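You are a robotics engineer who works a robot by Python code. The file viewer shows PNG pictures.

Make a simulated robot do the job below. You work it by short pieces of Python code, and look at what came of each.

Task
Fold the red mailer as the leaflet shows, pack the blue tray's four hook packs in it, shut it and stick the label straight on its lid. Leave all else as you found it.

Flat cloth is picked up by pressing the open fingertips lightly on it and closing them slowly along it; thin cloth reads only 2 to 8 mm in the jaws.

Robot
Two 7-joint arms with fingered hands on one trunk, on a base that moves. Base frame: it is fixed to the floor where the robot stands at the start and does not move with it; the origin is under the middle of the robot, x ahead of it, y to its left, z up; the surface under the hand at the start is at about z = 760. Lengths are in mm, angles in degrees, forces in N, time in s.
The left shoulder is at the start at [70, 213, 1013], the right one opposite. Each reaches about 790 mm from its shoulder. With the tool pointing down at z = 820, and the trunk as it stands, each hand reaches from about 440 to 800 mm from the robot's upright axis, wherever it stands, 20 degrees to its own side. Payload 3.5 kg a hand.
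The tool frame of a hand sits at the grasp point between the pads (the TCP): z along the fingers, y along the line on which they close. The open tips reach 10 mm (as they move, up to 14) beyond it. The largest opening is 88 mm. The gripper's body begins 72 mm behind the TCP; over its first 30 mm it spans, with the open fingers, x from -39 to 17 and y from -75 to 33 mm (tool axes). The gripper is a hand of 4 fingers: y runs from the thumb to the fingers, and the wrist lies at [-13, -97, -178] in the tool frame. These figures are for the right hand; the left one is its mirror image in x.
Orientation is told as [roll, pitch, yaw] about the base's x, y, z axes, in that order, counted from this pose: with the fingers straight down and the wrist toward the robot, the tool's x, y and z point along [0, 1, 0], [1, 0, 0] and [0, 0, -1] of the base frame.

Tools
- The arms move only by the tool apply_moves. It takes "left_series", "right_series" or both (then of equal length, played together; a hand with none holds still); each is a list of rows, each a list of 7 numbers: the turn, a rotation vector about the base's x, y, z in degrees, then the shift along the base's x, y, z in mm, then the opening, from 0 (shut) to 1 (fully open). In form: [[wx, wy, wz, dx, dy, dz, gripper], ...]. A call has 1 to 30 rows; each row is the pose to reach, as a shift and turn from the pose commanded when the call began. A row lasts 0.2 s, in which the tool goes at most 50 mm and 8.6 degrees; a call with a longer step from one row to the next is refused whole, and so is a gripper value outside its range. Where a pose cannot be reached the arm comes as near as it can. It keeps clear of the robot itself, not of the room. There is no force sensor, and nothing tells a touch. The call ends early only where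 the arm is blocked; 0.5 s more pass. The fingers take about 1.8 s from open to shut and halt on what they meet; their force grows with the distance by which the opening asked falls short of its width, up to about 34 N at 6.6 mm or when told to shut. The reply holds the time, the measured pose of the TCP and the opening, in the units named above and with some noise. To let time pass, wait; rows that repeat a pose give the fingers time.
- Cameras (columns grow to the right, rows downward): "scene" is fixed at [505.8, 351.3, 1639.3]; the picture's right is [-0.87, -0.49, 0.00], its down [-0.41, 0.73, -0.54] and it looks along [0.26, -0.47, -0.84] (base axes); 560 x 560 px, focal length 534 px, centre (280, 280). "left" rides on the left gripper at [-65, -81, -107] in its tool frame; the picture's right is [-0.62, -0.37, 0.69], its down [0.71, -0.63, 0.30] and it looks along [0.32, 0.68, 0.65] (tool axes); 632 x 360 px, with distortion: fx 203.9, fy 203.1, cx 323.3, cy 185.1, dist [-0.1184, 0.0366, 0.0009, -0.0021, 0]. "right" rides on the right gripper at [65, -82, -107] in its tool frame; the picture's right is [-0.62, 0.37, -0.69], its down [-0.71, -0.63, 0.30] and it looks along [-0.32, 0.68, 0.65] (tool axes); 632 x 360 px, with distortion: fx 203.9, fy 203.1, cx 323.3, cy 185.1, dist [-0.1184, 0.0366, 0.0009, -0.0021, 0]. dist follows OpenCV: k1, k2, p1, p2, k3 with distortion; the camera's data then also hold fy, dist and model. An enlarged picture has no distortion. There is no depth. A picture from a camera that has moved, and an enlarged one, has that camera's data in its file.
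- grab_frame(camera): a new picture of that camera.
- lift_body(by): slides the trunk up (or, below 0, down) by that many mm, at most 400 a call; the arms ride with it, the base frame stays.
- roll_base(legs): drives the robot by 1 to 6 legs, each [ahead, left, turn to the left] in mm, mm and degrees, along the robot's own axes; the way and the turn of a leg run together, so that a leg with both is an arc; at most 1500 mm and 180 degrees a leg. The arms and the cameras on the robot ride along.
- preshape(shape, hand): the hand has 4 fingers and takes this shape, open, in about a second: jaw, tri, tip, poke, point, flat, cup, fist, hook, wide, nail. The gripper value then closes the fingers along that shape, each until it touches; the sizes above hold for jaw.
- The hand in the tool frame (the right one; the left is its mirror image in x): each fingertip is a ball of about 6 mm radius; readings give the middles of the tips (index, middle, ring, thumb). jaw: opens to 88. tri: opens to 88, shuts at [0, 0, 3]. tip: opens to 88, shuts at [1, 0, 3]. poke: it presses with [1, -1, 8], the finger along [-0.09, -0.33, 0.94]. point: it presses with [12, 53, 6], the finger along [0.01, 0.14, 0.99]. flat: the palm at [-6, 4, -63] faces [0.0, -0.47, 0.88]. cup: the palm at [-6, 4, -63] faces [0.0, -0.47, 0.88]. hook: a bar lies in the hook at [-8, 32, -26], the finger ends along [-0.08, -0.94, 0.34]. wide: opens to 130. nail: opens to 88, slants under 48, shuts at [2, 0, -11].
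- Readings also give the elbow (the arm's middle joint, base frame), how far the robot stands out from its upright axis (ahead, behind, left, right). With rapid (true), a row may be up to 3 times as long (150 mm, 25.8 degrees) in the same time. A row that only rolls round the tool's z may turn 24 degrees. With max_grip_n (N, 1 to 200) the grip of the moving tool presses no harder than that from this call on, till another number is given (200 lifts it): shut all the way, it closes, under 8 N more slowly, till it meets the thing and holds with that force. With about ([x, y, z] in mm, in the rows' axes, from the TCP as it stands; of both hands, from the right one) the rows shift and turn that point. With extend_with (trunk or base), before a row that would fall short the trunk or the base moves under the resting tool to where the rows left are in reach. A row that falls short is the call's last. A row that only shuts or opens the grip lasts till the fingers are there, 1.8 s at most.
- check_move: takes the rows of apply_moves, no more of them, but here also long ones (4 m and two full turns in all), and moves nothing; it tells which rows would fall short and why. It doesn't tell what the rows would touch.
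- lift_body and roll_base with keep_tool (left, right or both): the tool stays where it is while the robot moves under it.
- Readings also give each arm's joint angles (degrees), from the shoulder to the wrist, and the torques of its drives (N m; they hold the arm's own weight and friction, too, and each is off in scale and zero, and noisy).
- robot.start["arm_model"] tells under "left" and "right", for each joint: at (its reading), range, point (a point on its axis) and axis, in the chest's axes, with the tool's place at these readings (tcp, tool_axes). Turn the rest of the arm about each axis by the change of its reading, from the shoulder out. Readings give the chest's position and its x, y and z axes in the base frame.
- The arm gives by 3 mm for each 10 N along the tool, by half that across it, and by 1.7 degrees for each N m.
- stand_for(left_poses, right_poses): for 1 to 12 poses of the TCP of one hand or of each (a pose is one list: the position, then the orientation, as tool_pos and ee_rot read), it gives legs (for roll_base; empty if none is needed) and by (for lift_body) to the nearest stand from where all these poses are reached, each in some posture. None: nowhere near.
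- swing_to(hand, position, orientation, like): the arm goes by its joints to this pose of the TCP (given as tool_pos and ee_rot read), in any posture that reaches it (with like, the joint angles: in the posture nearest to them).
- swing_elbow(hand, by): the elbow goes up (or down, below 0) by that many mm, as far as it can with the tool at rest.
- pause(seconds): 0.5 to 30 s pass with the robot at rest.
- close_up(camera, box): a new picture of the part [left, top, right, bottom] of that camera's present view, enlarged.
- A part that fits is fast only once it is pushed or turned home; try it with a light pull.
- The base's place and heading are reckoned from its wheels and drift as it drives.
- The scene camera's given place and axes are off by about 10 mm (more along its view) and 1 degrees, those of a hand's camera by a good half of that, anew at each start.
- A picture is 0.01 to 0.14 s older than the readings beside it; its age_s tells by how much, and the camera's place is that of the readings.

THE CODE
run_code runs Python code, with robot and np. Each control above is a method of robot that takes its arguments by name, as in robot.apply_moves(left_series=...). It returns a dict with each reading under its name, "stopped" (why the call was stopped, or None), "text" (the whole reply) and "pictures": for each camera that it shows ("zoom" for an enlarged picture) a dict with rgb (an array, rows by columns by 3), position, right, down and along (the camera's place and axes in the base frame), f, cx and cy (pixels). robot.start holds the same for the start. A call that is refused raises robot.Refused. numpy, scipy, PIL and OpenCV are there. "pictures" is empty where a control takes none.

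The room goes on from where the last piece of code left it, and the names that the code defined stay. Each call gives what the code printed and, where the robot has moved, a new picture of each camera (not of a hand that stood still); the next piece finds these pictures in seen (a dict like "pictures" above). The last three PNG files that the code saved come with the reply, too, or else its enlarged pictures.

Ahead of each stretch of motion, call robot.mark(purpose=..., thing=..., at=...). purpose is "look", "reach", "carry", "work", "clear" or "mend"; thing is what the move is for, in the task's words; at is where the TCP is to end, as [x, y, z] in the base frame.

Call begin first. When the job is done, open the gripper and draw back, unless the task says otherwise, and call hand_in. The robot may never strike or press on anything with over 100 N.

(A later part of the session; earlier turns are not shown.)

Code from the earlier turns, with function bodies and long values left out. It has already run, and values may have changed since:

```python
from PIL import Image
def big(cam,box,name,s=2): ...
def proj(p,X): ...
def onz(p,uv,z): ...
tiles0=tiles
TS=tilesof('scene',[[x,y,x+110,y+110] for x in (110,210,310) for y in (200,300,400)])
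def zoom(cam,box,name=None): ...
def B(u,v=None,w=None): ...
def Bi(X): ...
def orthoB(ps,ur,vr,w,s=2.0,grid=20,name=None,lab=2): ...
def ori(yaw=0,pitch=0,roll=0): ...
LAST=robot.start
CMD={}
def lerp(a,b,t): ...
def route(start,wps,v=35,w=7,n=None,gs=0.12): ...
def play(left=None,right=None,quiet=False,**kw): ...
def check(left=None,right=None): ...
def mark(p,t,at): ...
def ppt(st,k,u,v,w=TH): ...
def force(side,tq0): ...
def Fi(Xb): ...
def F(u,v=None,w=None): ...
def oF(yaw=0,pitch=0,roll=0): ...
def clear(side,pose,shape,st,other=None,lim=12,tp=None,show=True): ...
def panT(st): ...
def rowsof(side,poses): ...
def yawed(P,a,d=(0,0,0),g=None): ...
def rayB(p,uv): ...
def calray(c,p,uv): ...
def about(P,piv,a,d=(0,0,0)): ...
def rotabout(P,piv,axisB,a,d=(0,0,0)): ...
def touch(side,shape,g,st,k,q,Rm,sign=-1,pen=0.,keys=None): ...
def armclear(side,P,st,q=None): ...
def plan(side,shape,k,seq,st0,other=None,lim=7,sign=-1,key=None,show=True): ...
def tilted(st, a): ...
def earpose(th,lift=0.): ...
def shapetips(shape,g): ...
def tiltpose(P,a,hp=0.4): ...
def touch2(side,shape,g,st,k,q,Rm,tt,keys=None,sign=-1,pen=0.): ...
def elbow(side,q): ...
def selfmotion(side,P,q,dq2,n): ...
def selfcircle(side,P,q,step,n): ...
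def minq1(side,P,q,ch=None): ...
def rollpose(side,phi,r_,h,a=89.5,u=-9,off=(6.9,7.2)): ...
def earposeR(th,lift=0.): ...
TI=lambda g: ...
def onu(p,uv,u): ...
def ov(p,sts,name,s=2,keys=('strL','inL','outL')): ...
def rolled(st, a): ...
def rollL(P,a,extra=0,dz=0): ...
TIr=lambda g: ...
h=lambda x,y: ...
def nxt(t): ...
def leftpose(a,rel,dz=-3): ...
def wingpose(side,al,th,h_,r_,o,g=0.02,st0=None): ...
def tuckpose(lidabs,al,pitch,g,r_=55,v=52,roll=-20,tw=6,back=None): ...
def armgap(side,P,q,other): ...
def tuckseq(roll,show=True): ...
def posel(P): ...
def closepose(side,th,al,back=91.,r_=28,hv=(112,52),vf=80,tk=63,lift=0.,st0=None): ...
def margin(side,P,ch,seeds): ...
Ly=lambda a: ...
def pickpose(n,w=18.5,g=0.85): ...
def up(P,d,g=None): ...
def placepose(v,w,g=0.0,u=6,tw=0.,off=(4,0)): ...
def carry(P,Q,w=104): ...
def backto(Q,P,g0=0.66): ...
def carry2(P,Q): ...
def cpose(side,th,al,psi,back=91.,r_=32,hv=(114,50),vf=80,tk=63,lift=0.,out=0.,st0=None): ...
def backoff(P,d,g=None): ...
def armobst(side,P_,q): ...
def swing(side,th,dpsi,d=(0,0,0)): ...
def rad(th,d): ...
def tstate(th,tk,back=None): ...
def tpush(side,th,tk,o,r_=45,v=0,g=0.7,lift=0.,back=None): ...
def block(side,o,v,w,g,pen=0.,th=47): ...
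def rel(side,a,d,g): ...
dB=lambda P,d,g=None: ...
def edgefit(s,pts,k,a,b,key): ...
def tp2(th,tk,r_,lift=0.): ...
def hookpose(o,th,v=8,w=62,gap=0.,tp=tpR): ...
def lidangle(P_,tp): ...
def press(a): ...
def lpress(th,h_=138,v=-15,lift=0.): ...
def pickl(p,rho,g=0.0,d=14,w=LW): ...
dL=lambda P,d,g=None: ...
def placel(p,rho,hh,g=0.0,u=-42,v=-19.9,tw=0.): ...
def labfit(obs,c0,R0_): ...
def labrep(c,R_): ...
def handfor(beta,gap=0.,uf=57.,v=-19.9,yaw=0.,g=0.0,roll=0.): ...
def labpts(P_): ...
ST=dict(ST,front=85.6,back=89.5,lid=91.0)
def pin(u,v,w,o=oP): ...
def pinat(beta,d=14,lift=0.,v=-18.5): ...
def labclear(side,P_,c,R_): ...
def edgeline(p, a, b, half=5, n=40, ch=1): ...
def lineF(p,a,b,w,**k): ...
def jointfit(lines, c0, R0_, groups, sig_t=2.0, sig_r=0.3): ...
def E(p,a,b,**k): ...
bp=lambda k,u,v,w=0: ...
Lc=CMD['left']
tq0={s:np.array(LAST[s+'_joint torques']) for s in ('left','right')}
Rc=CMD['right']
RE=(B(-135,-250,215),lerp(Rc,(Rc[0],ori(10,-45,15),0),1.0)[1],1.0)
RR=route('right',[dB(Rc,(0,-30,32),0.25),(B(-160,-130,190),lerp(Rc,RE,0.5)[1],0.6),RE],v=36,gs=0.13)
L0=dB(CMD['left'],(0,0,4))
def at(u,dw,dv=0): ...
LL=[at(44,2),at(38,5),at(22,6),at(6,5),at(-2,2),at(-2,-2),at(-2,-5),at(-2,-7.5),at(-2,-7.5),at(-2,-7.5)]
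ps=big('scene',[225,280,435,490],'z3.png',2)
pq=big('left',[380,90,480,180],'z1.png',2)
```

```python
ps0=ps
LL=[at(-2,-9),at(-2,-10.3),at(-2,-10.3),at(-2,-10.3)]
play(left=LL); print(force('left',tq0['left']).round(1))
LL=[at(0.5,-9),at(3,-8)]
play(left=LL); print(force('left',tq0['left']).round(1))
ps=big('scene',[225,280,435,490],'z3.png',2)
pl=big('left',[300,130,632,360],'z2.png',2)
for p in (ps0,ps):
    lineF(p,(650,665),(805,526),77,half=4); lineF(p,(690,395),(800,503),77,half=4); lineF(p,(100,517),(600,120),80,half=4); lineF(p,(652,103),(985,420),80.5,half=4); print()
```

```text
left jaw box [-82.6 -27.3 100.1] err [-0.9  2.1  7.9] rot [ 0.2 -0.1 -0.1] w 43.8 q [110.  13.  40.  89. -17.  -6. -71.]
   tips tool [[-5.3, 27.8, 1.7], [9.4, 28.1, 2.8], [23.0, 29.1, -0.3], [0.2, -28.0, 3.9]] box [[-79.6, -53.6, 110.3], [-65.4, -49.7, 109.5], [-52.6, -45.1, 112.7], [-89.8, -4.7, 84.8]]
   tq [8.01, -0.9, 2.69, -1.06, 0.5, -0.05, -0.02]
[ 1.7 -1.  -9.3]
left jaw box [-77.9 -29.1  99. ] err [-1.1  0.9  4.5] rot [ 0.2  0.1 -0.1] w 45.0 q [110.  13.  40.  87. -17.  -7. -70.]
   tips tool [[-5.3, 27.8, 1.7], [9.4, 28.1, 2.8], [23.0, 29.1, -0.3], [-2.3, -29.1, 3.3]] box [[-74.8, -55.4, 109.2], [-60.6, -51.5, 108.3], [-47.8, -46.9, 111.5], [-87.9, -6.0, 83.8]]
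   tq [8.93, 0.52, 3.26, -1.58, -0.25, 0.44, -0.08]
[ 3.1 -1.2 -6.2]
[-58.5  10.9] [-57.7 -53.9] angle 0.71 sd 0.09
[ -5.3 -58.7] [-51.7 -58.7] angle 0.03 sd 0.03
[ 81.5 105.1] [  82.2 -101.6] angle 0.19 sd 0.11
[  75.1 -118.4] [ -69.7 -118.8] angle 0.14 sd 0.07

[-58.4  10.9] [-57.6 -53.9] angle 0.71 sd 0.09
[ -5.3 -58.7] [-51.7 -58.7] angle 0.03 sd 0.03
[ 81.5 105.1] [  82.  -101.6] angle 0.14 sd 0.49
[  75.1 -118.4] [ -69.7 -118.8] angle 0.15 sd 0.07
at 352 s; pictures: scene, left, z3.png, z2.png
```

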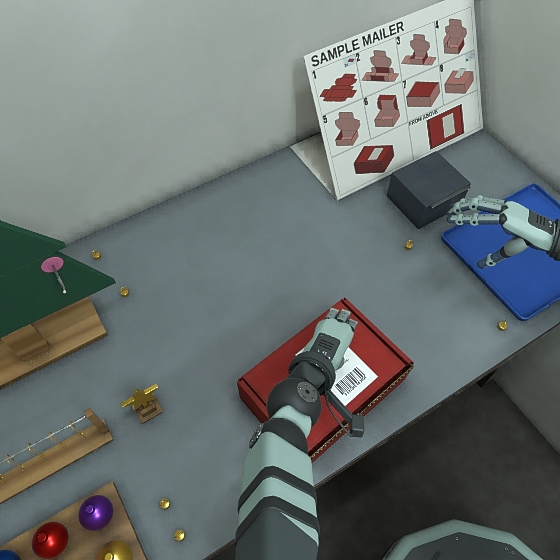

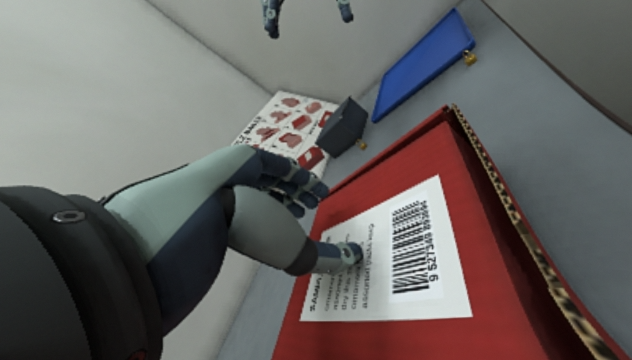

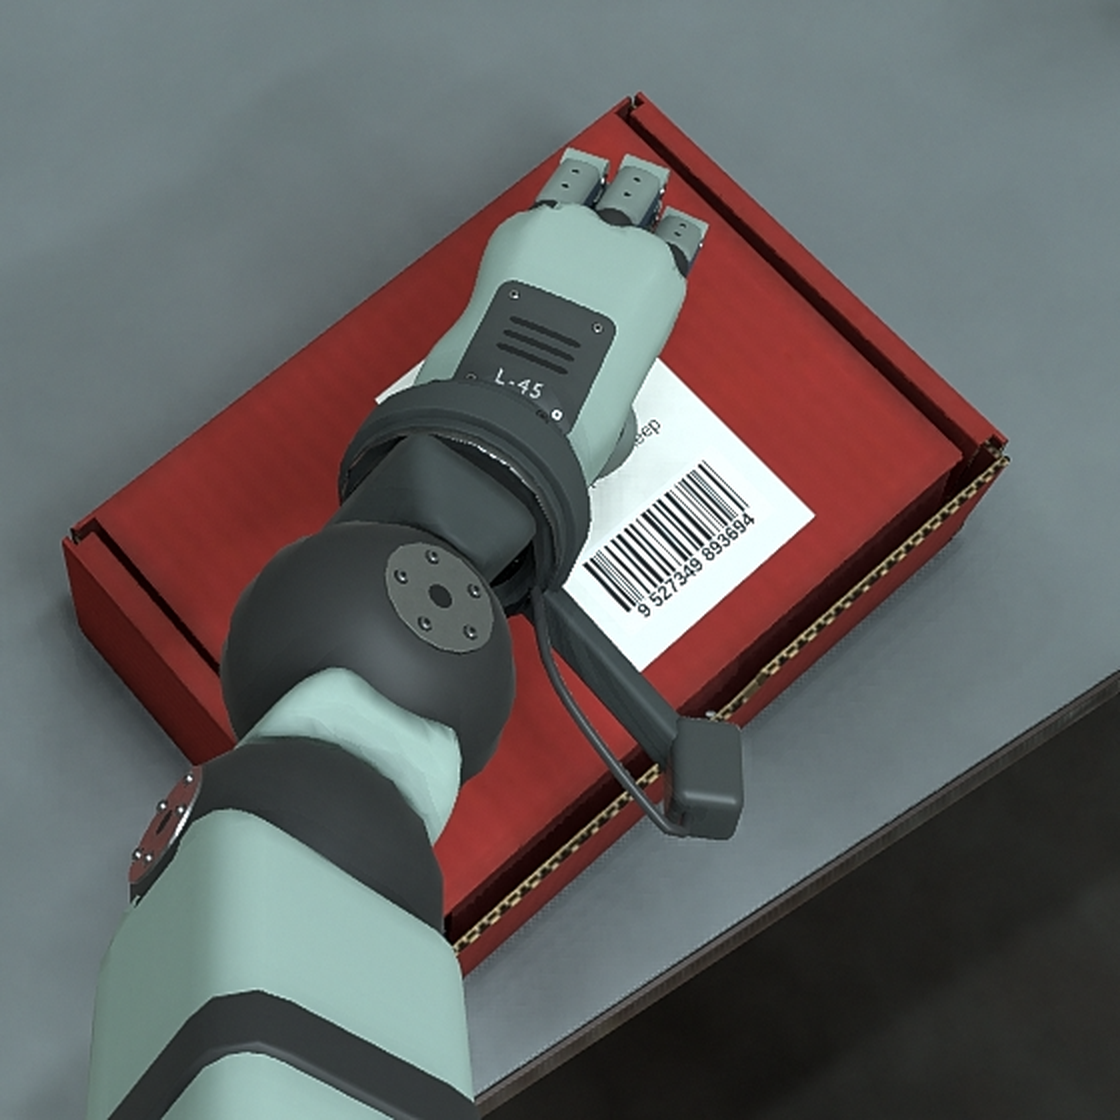

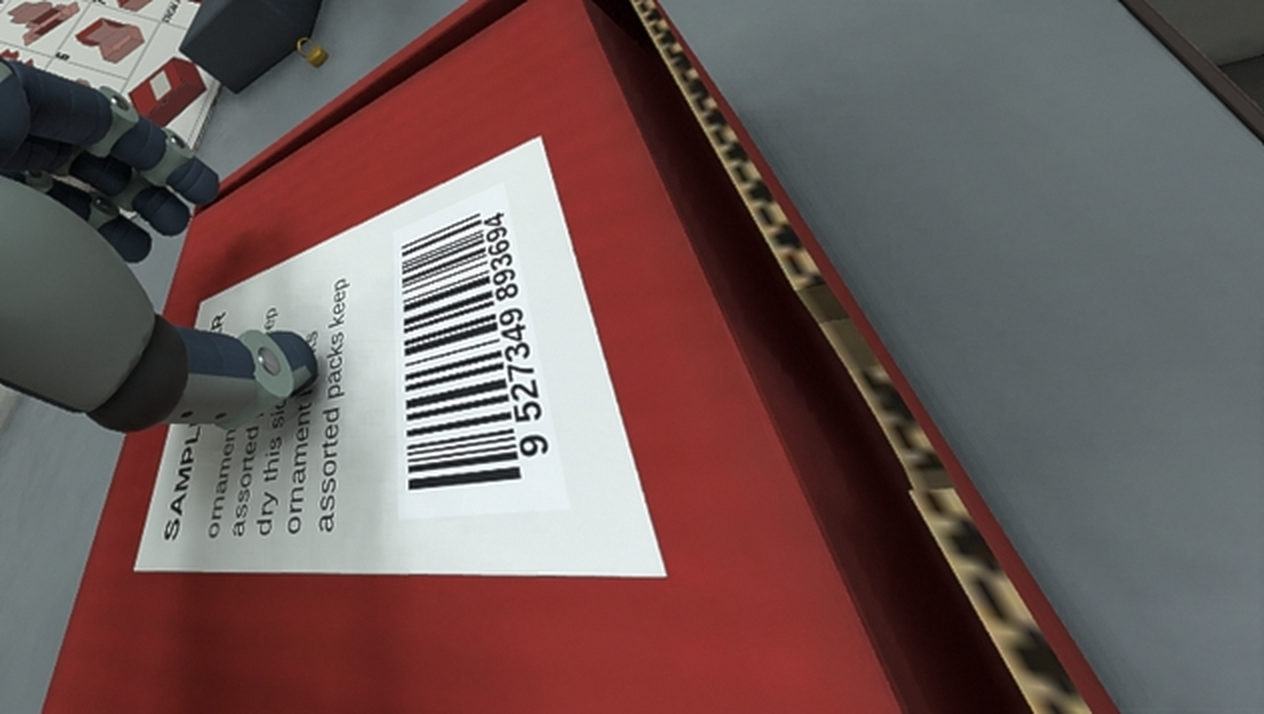

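```python
dwf=lambda u:-7.6+0.034*(u-3)
LL=[at(u,dwf(u)) for u in (14,26,38,46)]+[at(46,dwf(46)+7),at(25,4),at(-5,3),at(-35,2),at(-47,dwf(-47)+7),at(-47,dwf(-47)+2),at(-47,dwf(-47)-0.5)]+[at(u,dwf(u)) for u in (-40,-28,-15,-3)]+[at(-3,dwf(-3)+8)]
LE=(F(-40,190,215),oF(-35,-25),1.0)
LB=route(LL[-1],[dB(LL[-1],(0,8,32),0.55),(F(-15,90,185),lerp(LL[-1],LE,0.5)[1],0.8),LE],v=38,gs=0.13)
for P_ in LB: clear('left',P_,'jaw',ST,lim=30)
check(left=LL+LB)
mark('work','label',LL[-1][0])
play(left=LL)
mark('clear','mailer',LE[0])
play(left=LB)
ps=big('scene',[225,280,435,490],'z3.png',2)
pr=big('right',[0,70,220,330],'z2.png',2)
pl=big('left',[330,100,600,340],'z1.png',2)
```

```text
left 
    left 
    left 
    left 
    left 
    left 
    left 
    left 
every row is in reach
left fingertips at the last pose, as now bent (base frame): [[657.0, 204.0, 988.0], [668.0, 212.0, 988.0], [679.0, 220.0, 991.0], [629.0, 248.0, 964.0]]
left jaw box [-83.5 -27.3 102.9] err [-0.8  2.   0.2] rot [ 0.  -0.1 -0.2] w 45.8 q [112.  14.  40.  90. -17.  -6. -70.]
   tips tool [[-5.3, 27.8, 1.7], [9.4, 28.1, 2.8], [23.0, 29.1, -0.3], [1.9, -29.4, 3.1]] box [[-80.5, -53.6, 113.1], [-66.3, -49.7, 112.3], [-53.5, -45.1, 115.6], [-89.6, -2.6, 87.7]]
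   tq [10.75, 0.31, 5.75, -1.23, -1.56, 0.17, 0.06]
left jaw box [-105.6  208.8  217. ] err [-1.3  1.7  2. ] rot [-0.2 -0.1 -0.1] w 87.3 q [151.  50.  22. 122.   0.   2. -64.]
   tips tool [[-4.9, 49.0, 2.2], [9.4, 48.8, 2.1], [24.1, 50.4, 0.2], [-0.2, -50.3, 1.4]] box [[-75.1, 175.0, 235.9], [-65.7, 185.8, 235.9], [-55.4, 196.4, 238.3], [-139.2, 238.6, 194.4]]
   tq [6.47, -4.77, 5.94, -1.43, -1.31, 0.13, 0.07]
at 358 s; pictures: scene, left, z3.png, z2.png, z1.png
```

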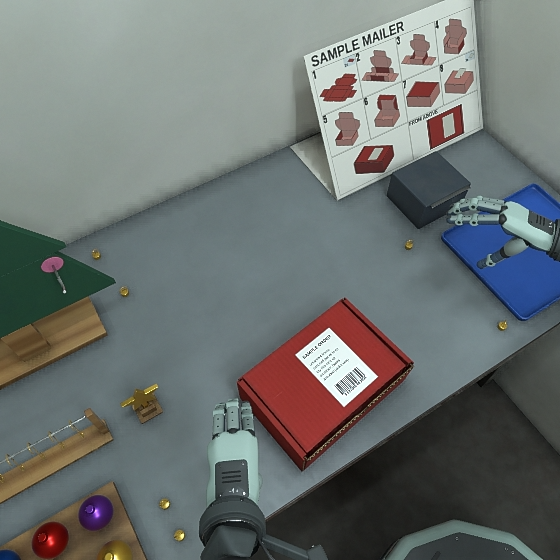

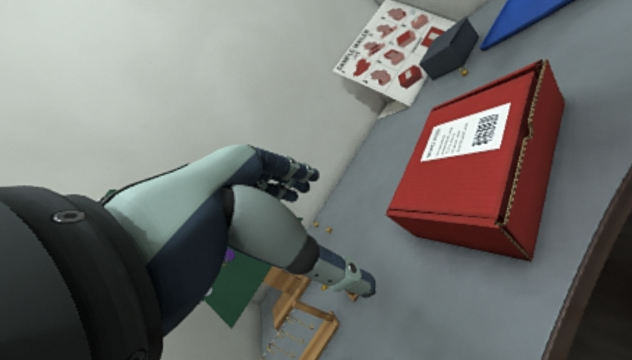

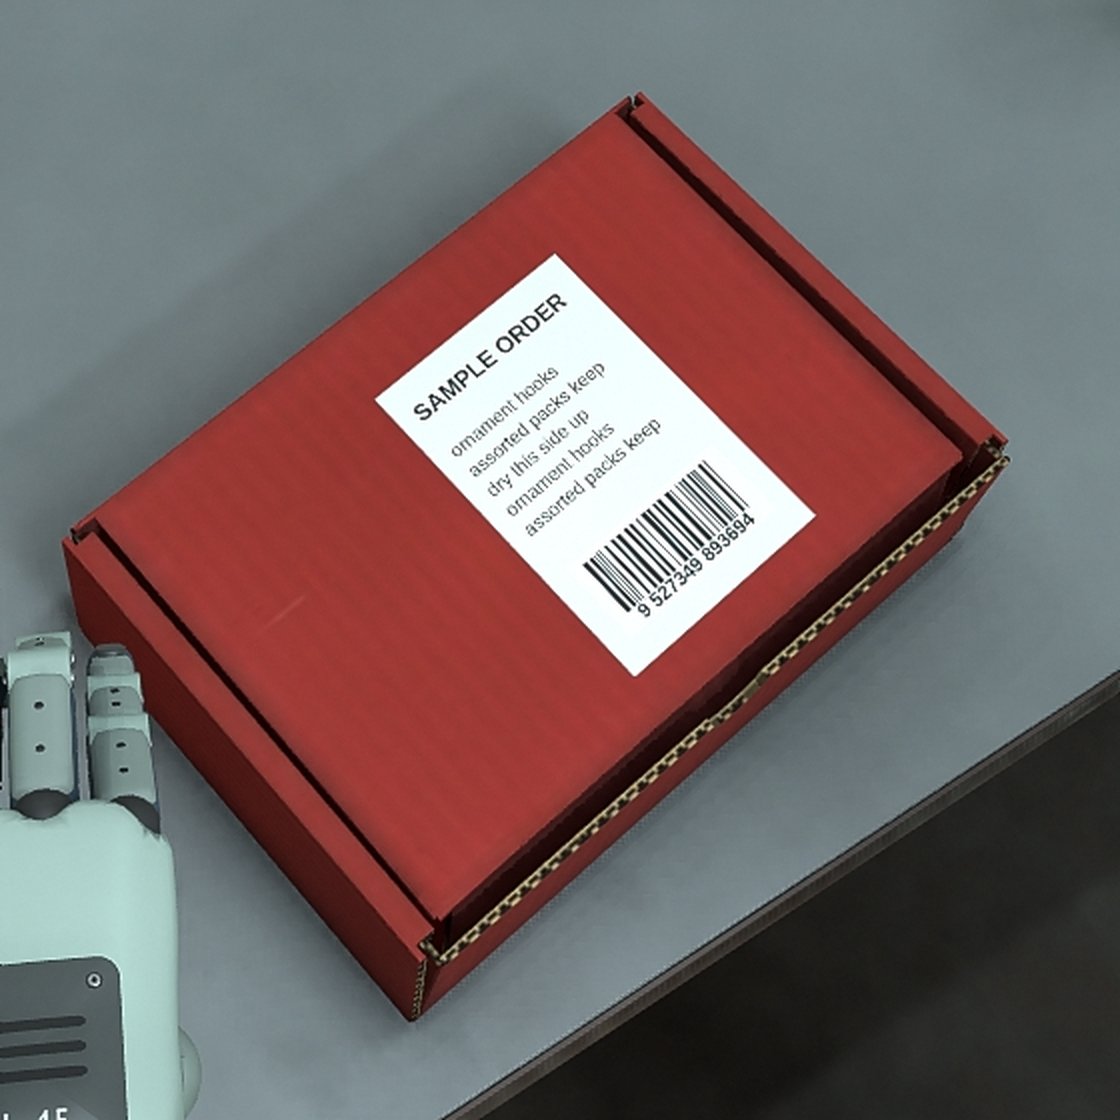

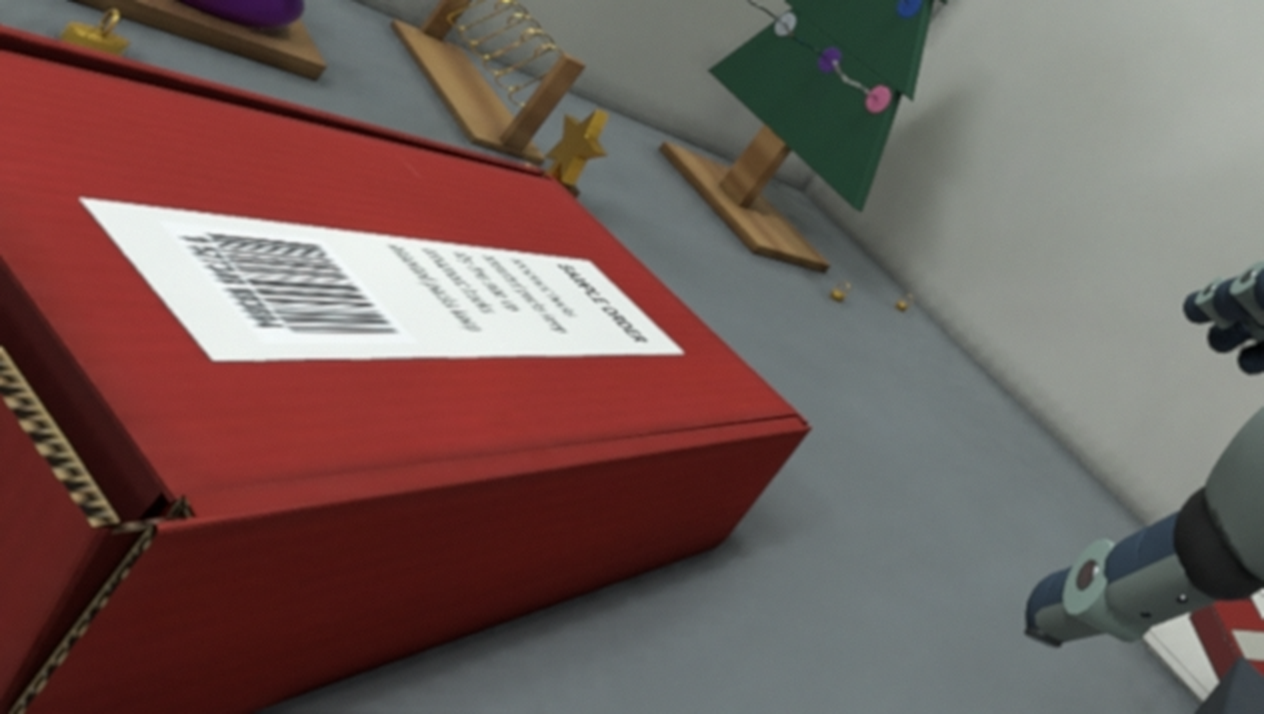

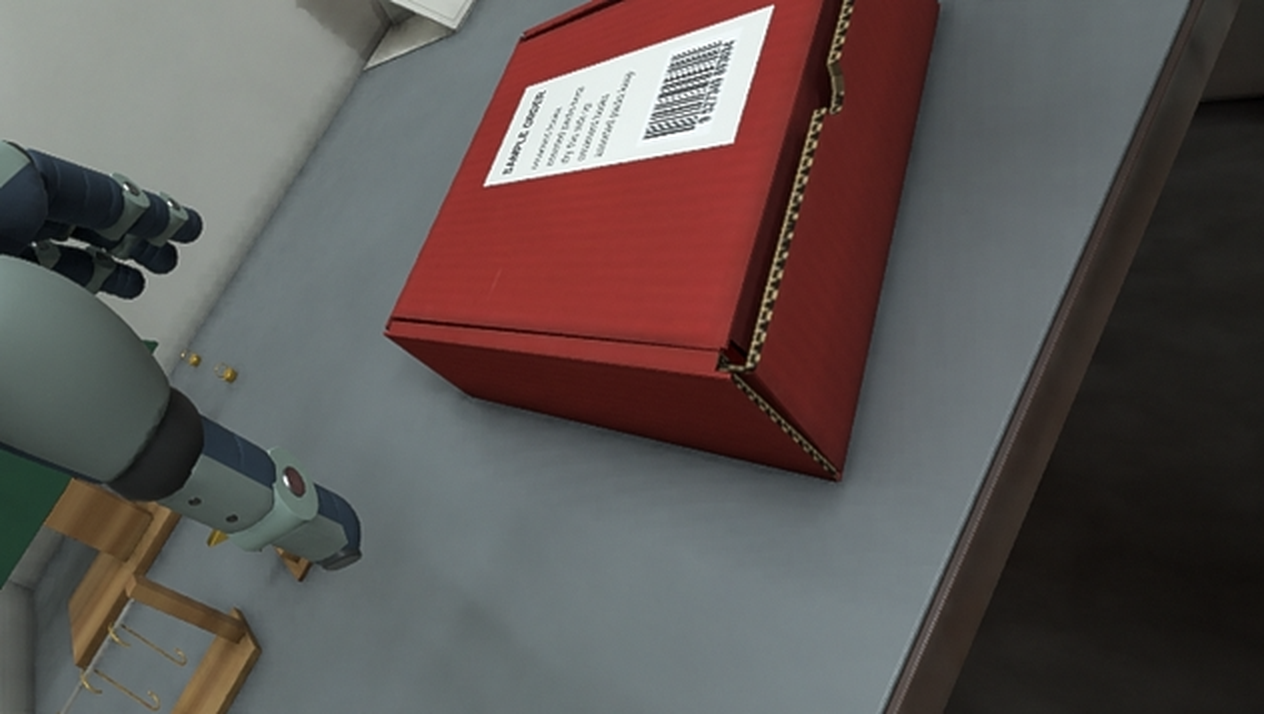

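```python
for a,b in (((385,390),(546,261)),((650,665),(805,526))): lineF(ps,a,b,78.5,half=4)
lineF(ps,(110,509),(600,120),80,half=4); lineF(ps,(470,893),(940,478),74,ch=0,half=3)
print([Fi(Bi(onz(ps,h(*a),762.85+w))).round(1) for a,w in (((374,399),79.5),((555,253),79.5),((816,516),75),((635,677),75))])
a=robot.start['pictures']['scene']['rgb']; b=robot.grab_frame(camera='scene')['pictures']['scene']['rgb']
Image.fromarray(np.concatenate([a,b],1)).resize((1680,840),Image.LANCZOS).save('cmp.png')
d=np.abs(a.astype(int)-b.astype(int)).max(-1); Image.fromarray(np.clip(d*3,0,255).astype(np.uint8)).resize((1120,1120)).save('diff.png')
```

```text
[55.3 13.1] [ 56.1 -54.4] angle 0.66 sd 0.06
[-58.7  11.3] [-57.9 -53.3] angle 0.70 sd 0.09
[ 81.5 101.2] [  82.3 -101.6] angle 0.20 sd 0.15
[-73.   93.7] [-72.5 -97.2] angle 0.14 sd 0.14
[array([55.1, 17.9, 79.5]), array([ 56. , -58. ,  79.5]), array([-57.3, -59.5,  75. ]), array([-58.2,  16. ,  75. ])]
at 358 s; pictures: cmp.png, diff.png
```

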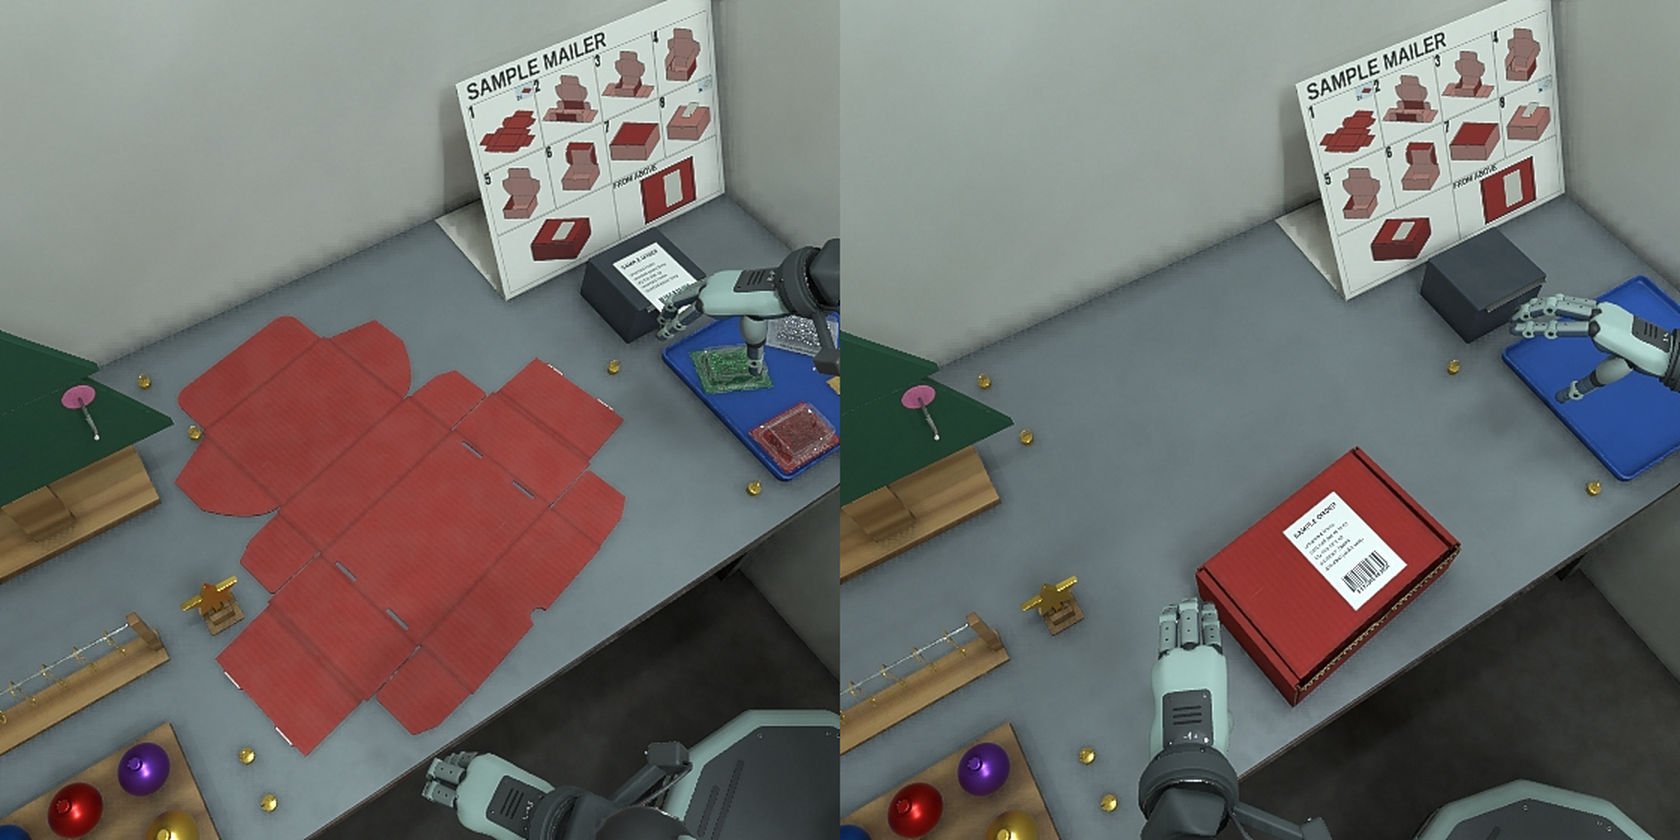

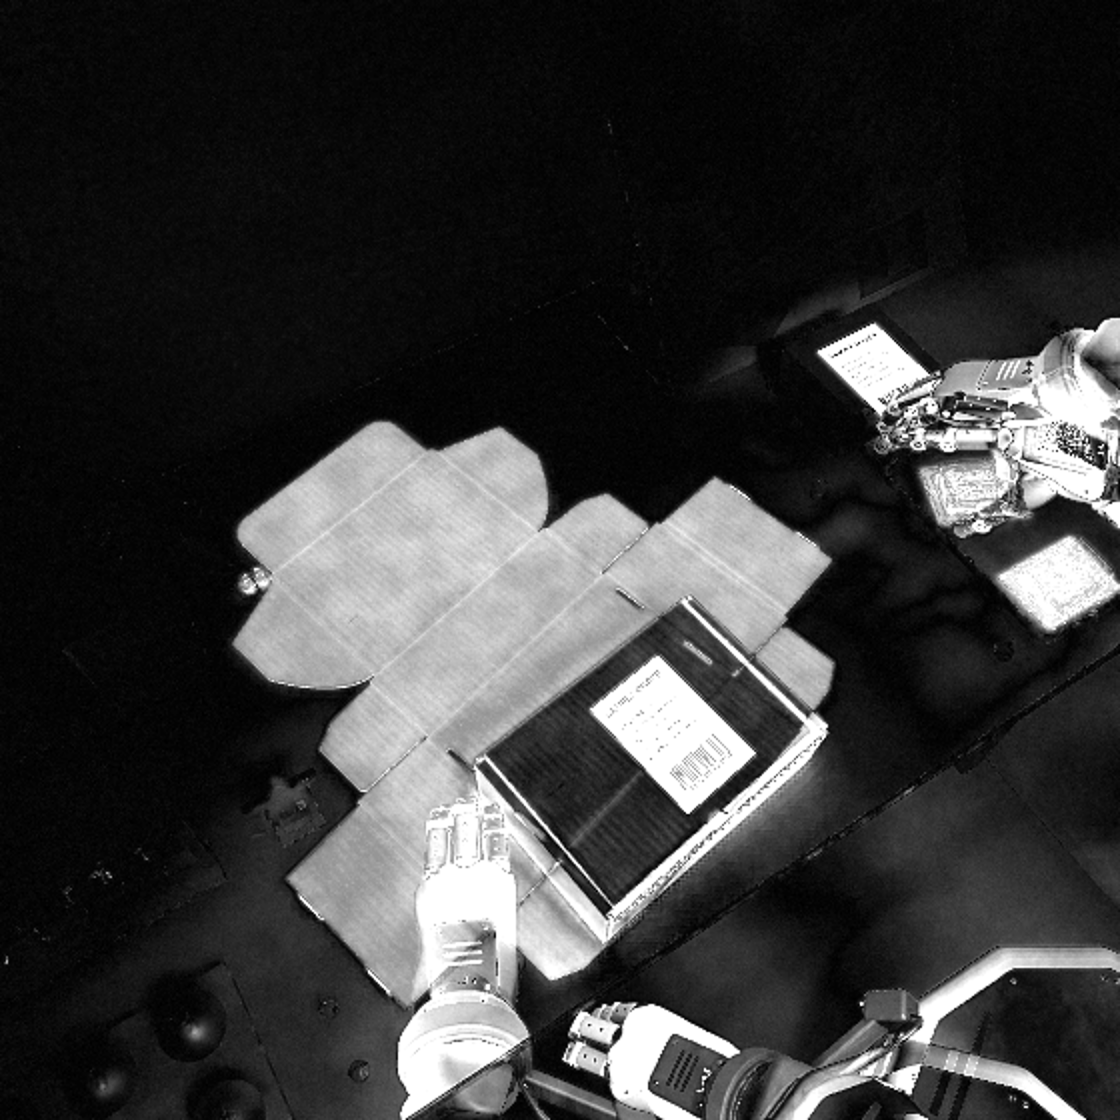

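```python
box=[105,268,150,313]
def crop(im): return Image.fromarray(im).crop(box).resize((540,540),Image.BICUBIC)
z=zoom('scene',[80,245,173,338])
out=Image.new('RGB',(1620,540)); out.paste(crop(a),(0,0)); out.paste(crop(b),(540,0)); out.paste(Image.fromarray(z['rgb']).crop((150,140,420,410)).resize((540,540),Image.LANCZOS),(1080,0)); out.save('cap.png')
# any early enlarged pictures that show this cap?
capX=onz(robot.start['pictures']['scene'],(129.5,288.5),770)
hits=[]
def scan(n,o,dep=0):
    if isinstance(o,dict) and 'rgb' in o and 'position' in o:
        uv=proj(o,capX); hh,ww=o['rgb'].shape[:2]
        if 0<uv[0]<ww and 0<uv[1]<hh and o['f']/np.linalg.norm(capX-o['position'])>1.2: hits.append((n,o,uv))
    elif dep<2 and isinstance(o,(list,tuple)):
        for i,x in enumerate(o[:60]): scan(f'{n}[{i}]',x,dep+1)
    elif dep<2 and isinstance(o,dict):
        for k,x in list(o.items())[:60]: scan(f'{n}[{k}]',x,dep+1)
for n,o in list(globals().items()):
    if n not in('hits','_HS'): scan(n,o)
print([(n,uv.round(),round(o['f']/np.linalg.norm(capX-o['position']),1)) for n,o,uv in hits])
```

```text
[('tiles[2]', array([518.,  34.]), np.float64(2.0)), ('tiles0[2]', array([518.,  34.]), np.float64(2.0)), ('TS[0]', array([ 99., 450.]), np.float64(2.6)), ('cams0[S]', array([ 99., 450.]), np.float64(2.6)), ('TSf[0]', array([138., 428.]), np.float64(2.6)), ('T0f[2]', array([548.,  16.]), np.float64(2.0)), ('z', array([369., 234.]), np.float64(3.0)), ('TL1[0]', array([ 95., 317.]), np.float64(1.3)), ('TL1[1]', array([87., 62.]), np.float64(1.3)), ('pz2', array([130.,  34.]), np.float64(1.7)), ('ts[0]', array([ 97., 292.]), np.float64(1.6)), ('TR3[1]', array([113., 154.]), np.float64(1.4)), ('T[0]', array([ 97., 292.]), np.float64(1.6))]
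at 358 s; pictures: cap.png
```

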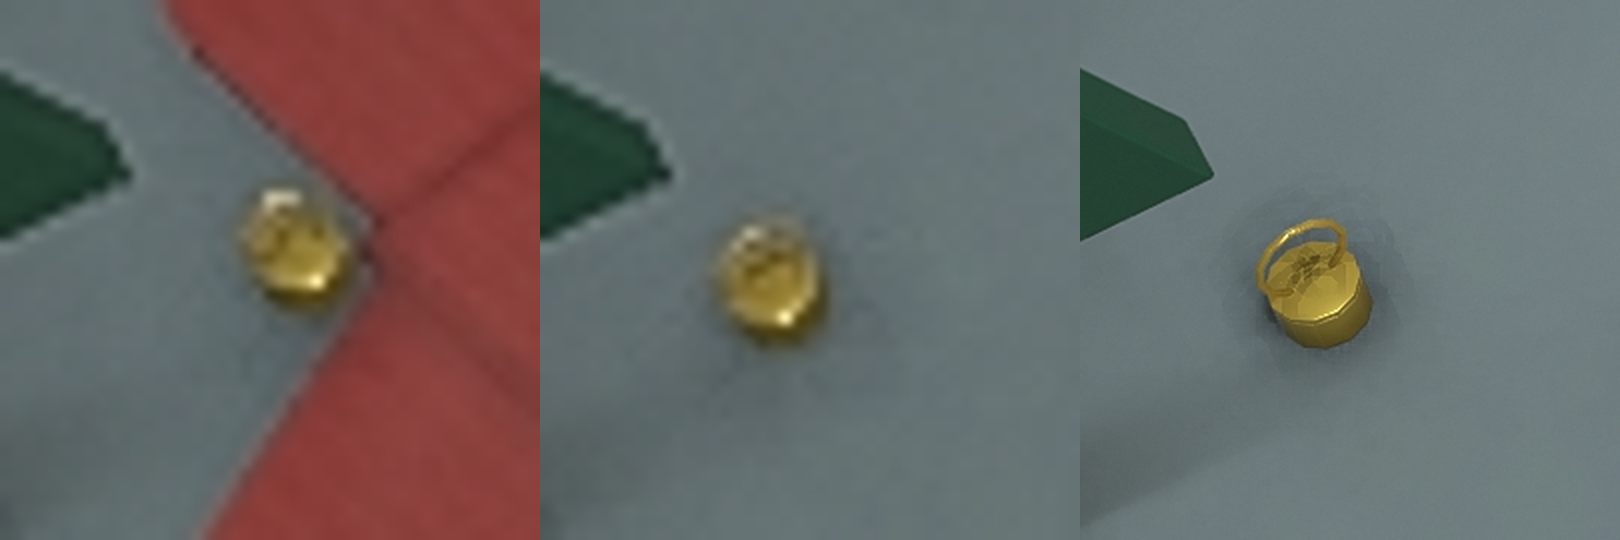

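```python
cb=Bi(capX)
ims=[orthoB([p],(cb[0]-30,cb[0]+30),(cb[1]-25,cb[1]+35),14,s=9,grid=0) for p in (tiles0[2],TS[0],z)]
out=Image.new('RGB',(1620,540))
for i,im in enumerate(ims): out.paste(im,(540*i,0))
out.save('cap.png')
```

```text
at 358 s; pictures: cap.png
```

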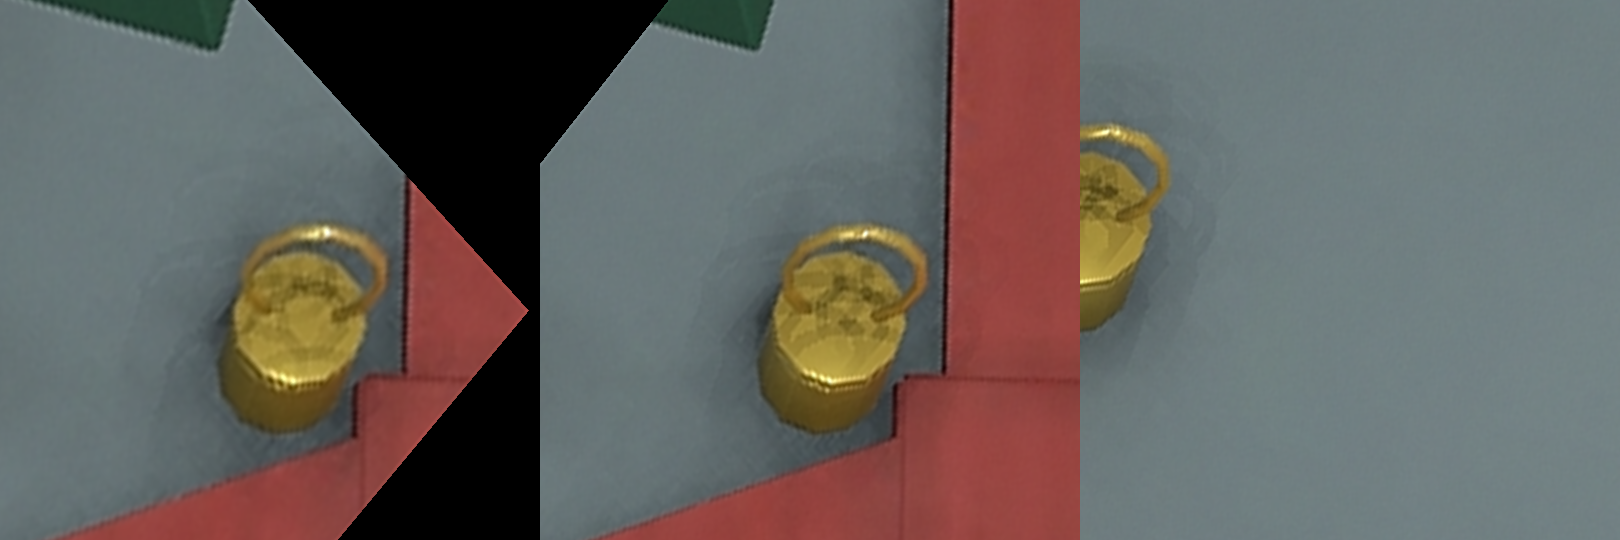

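Request:
hand_in()

```text
Handed in.
```

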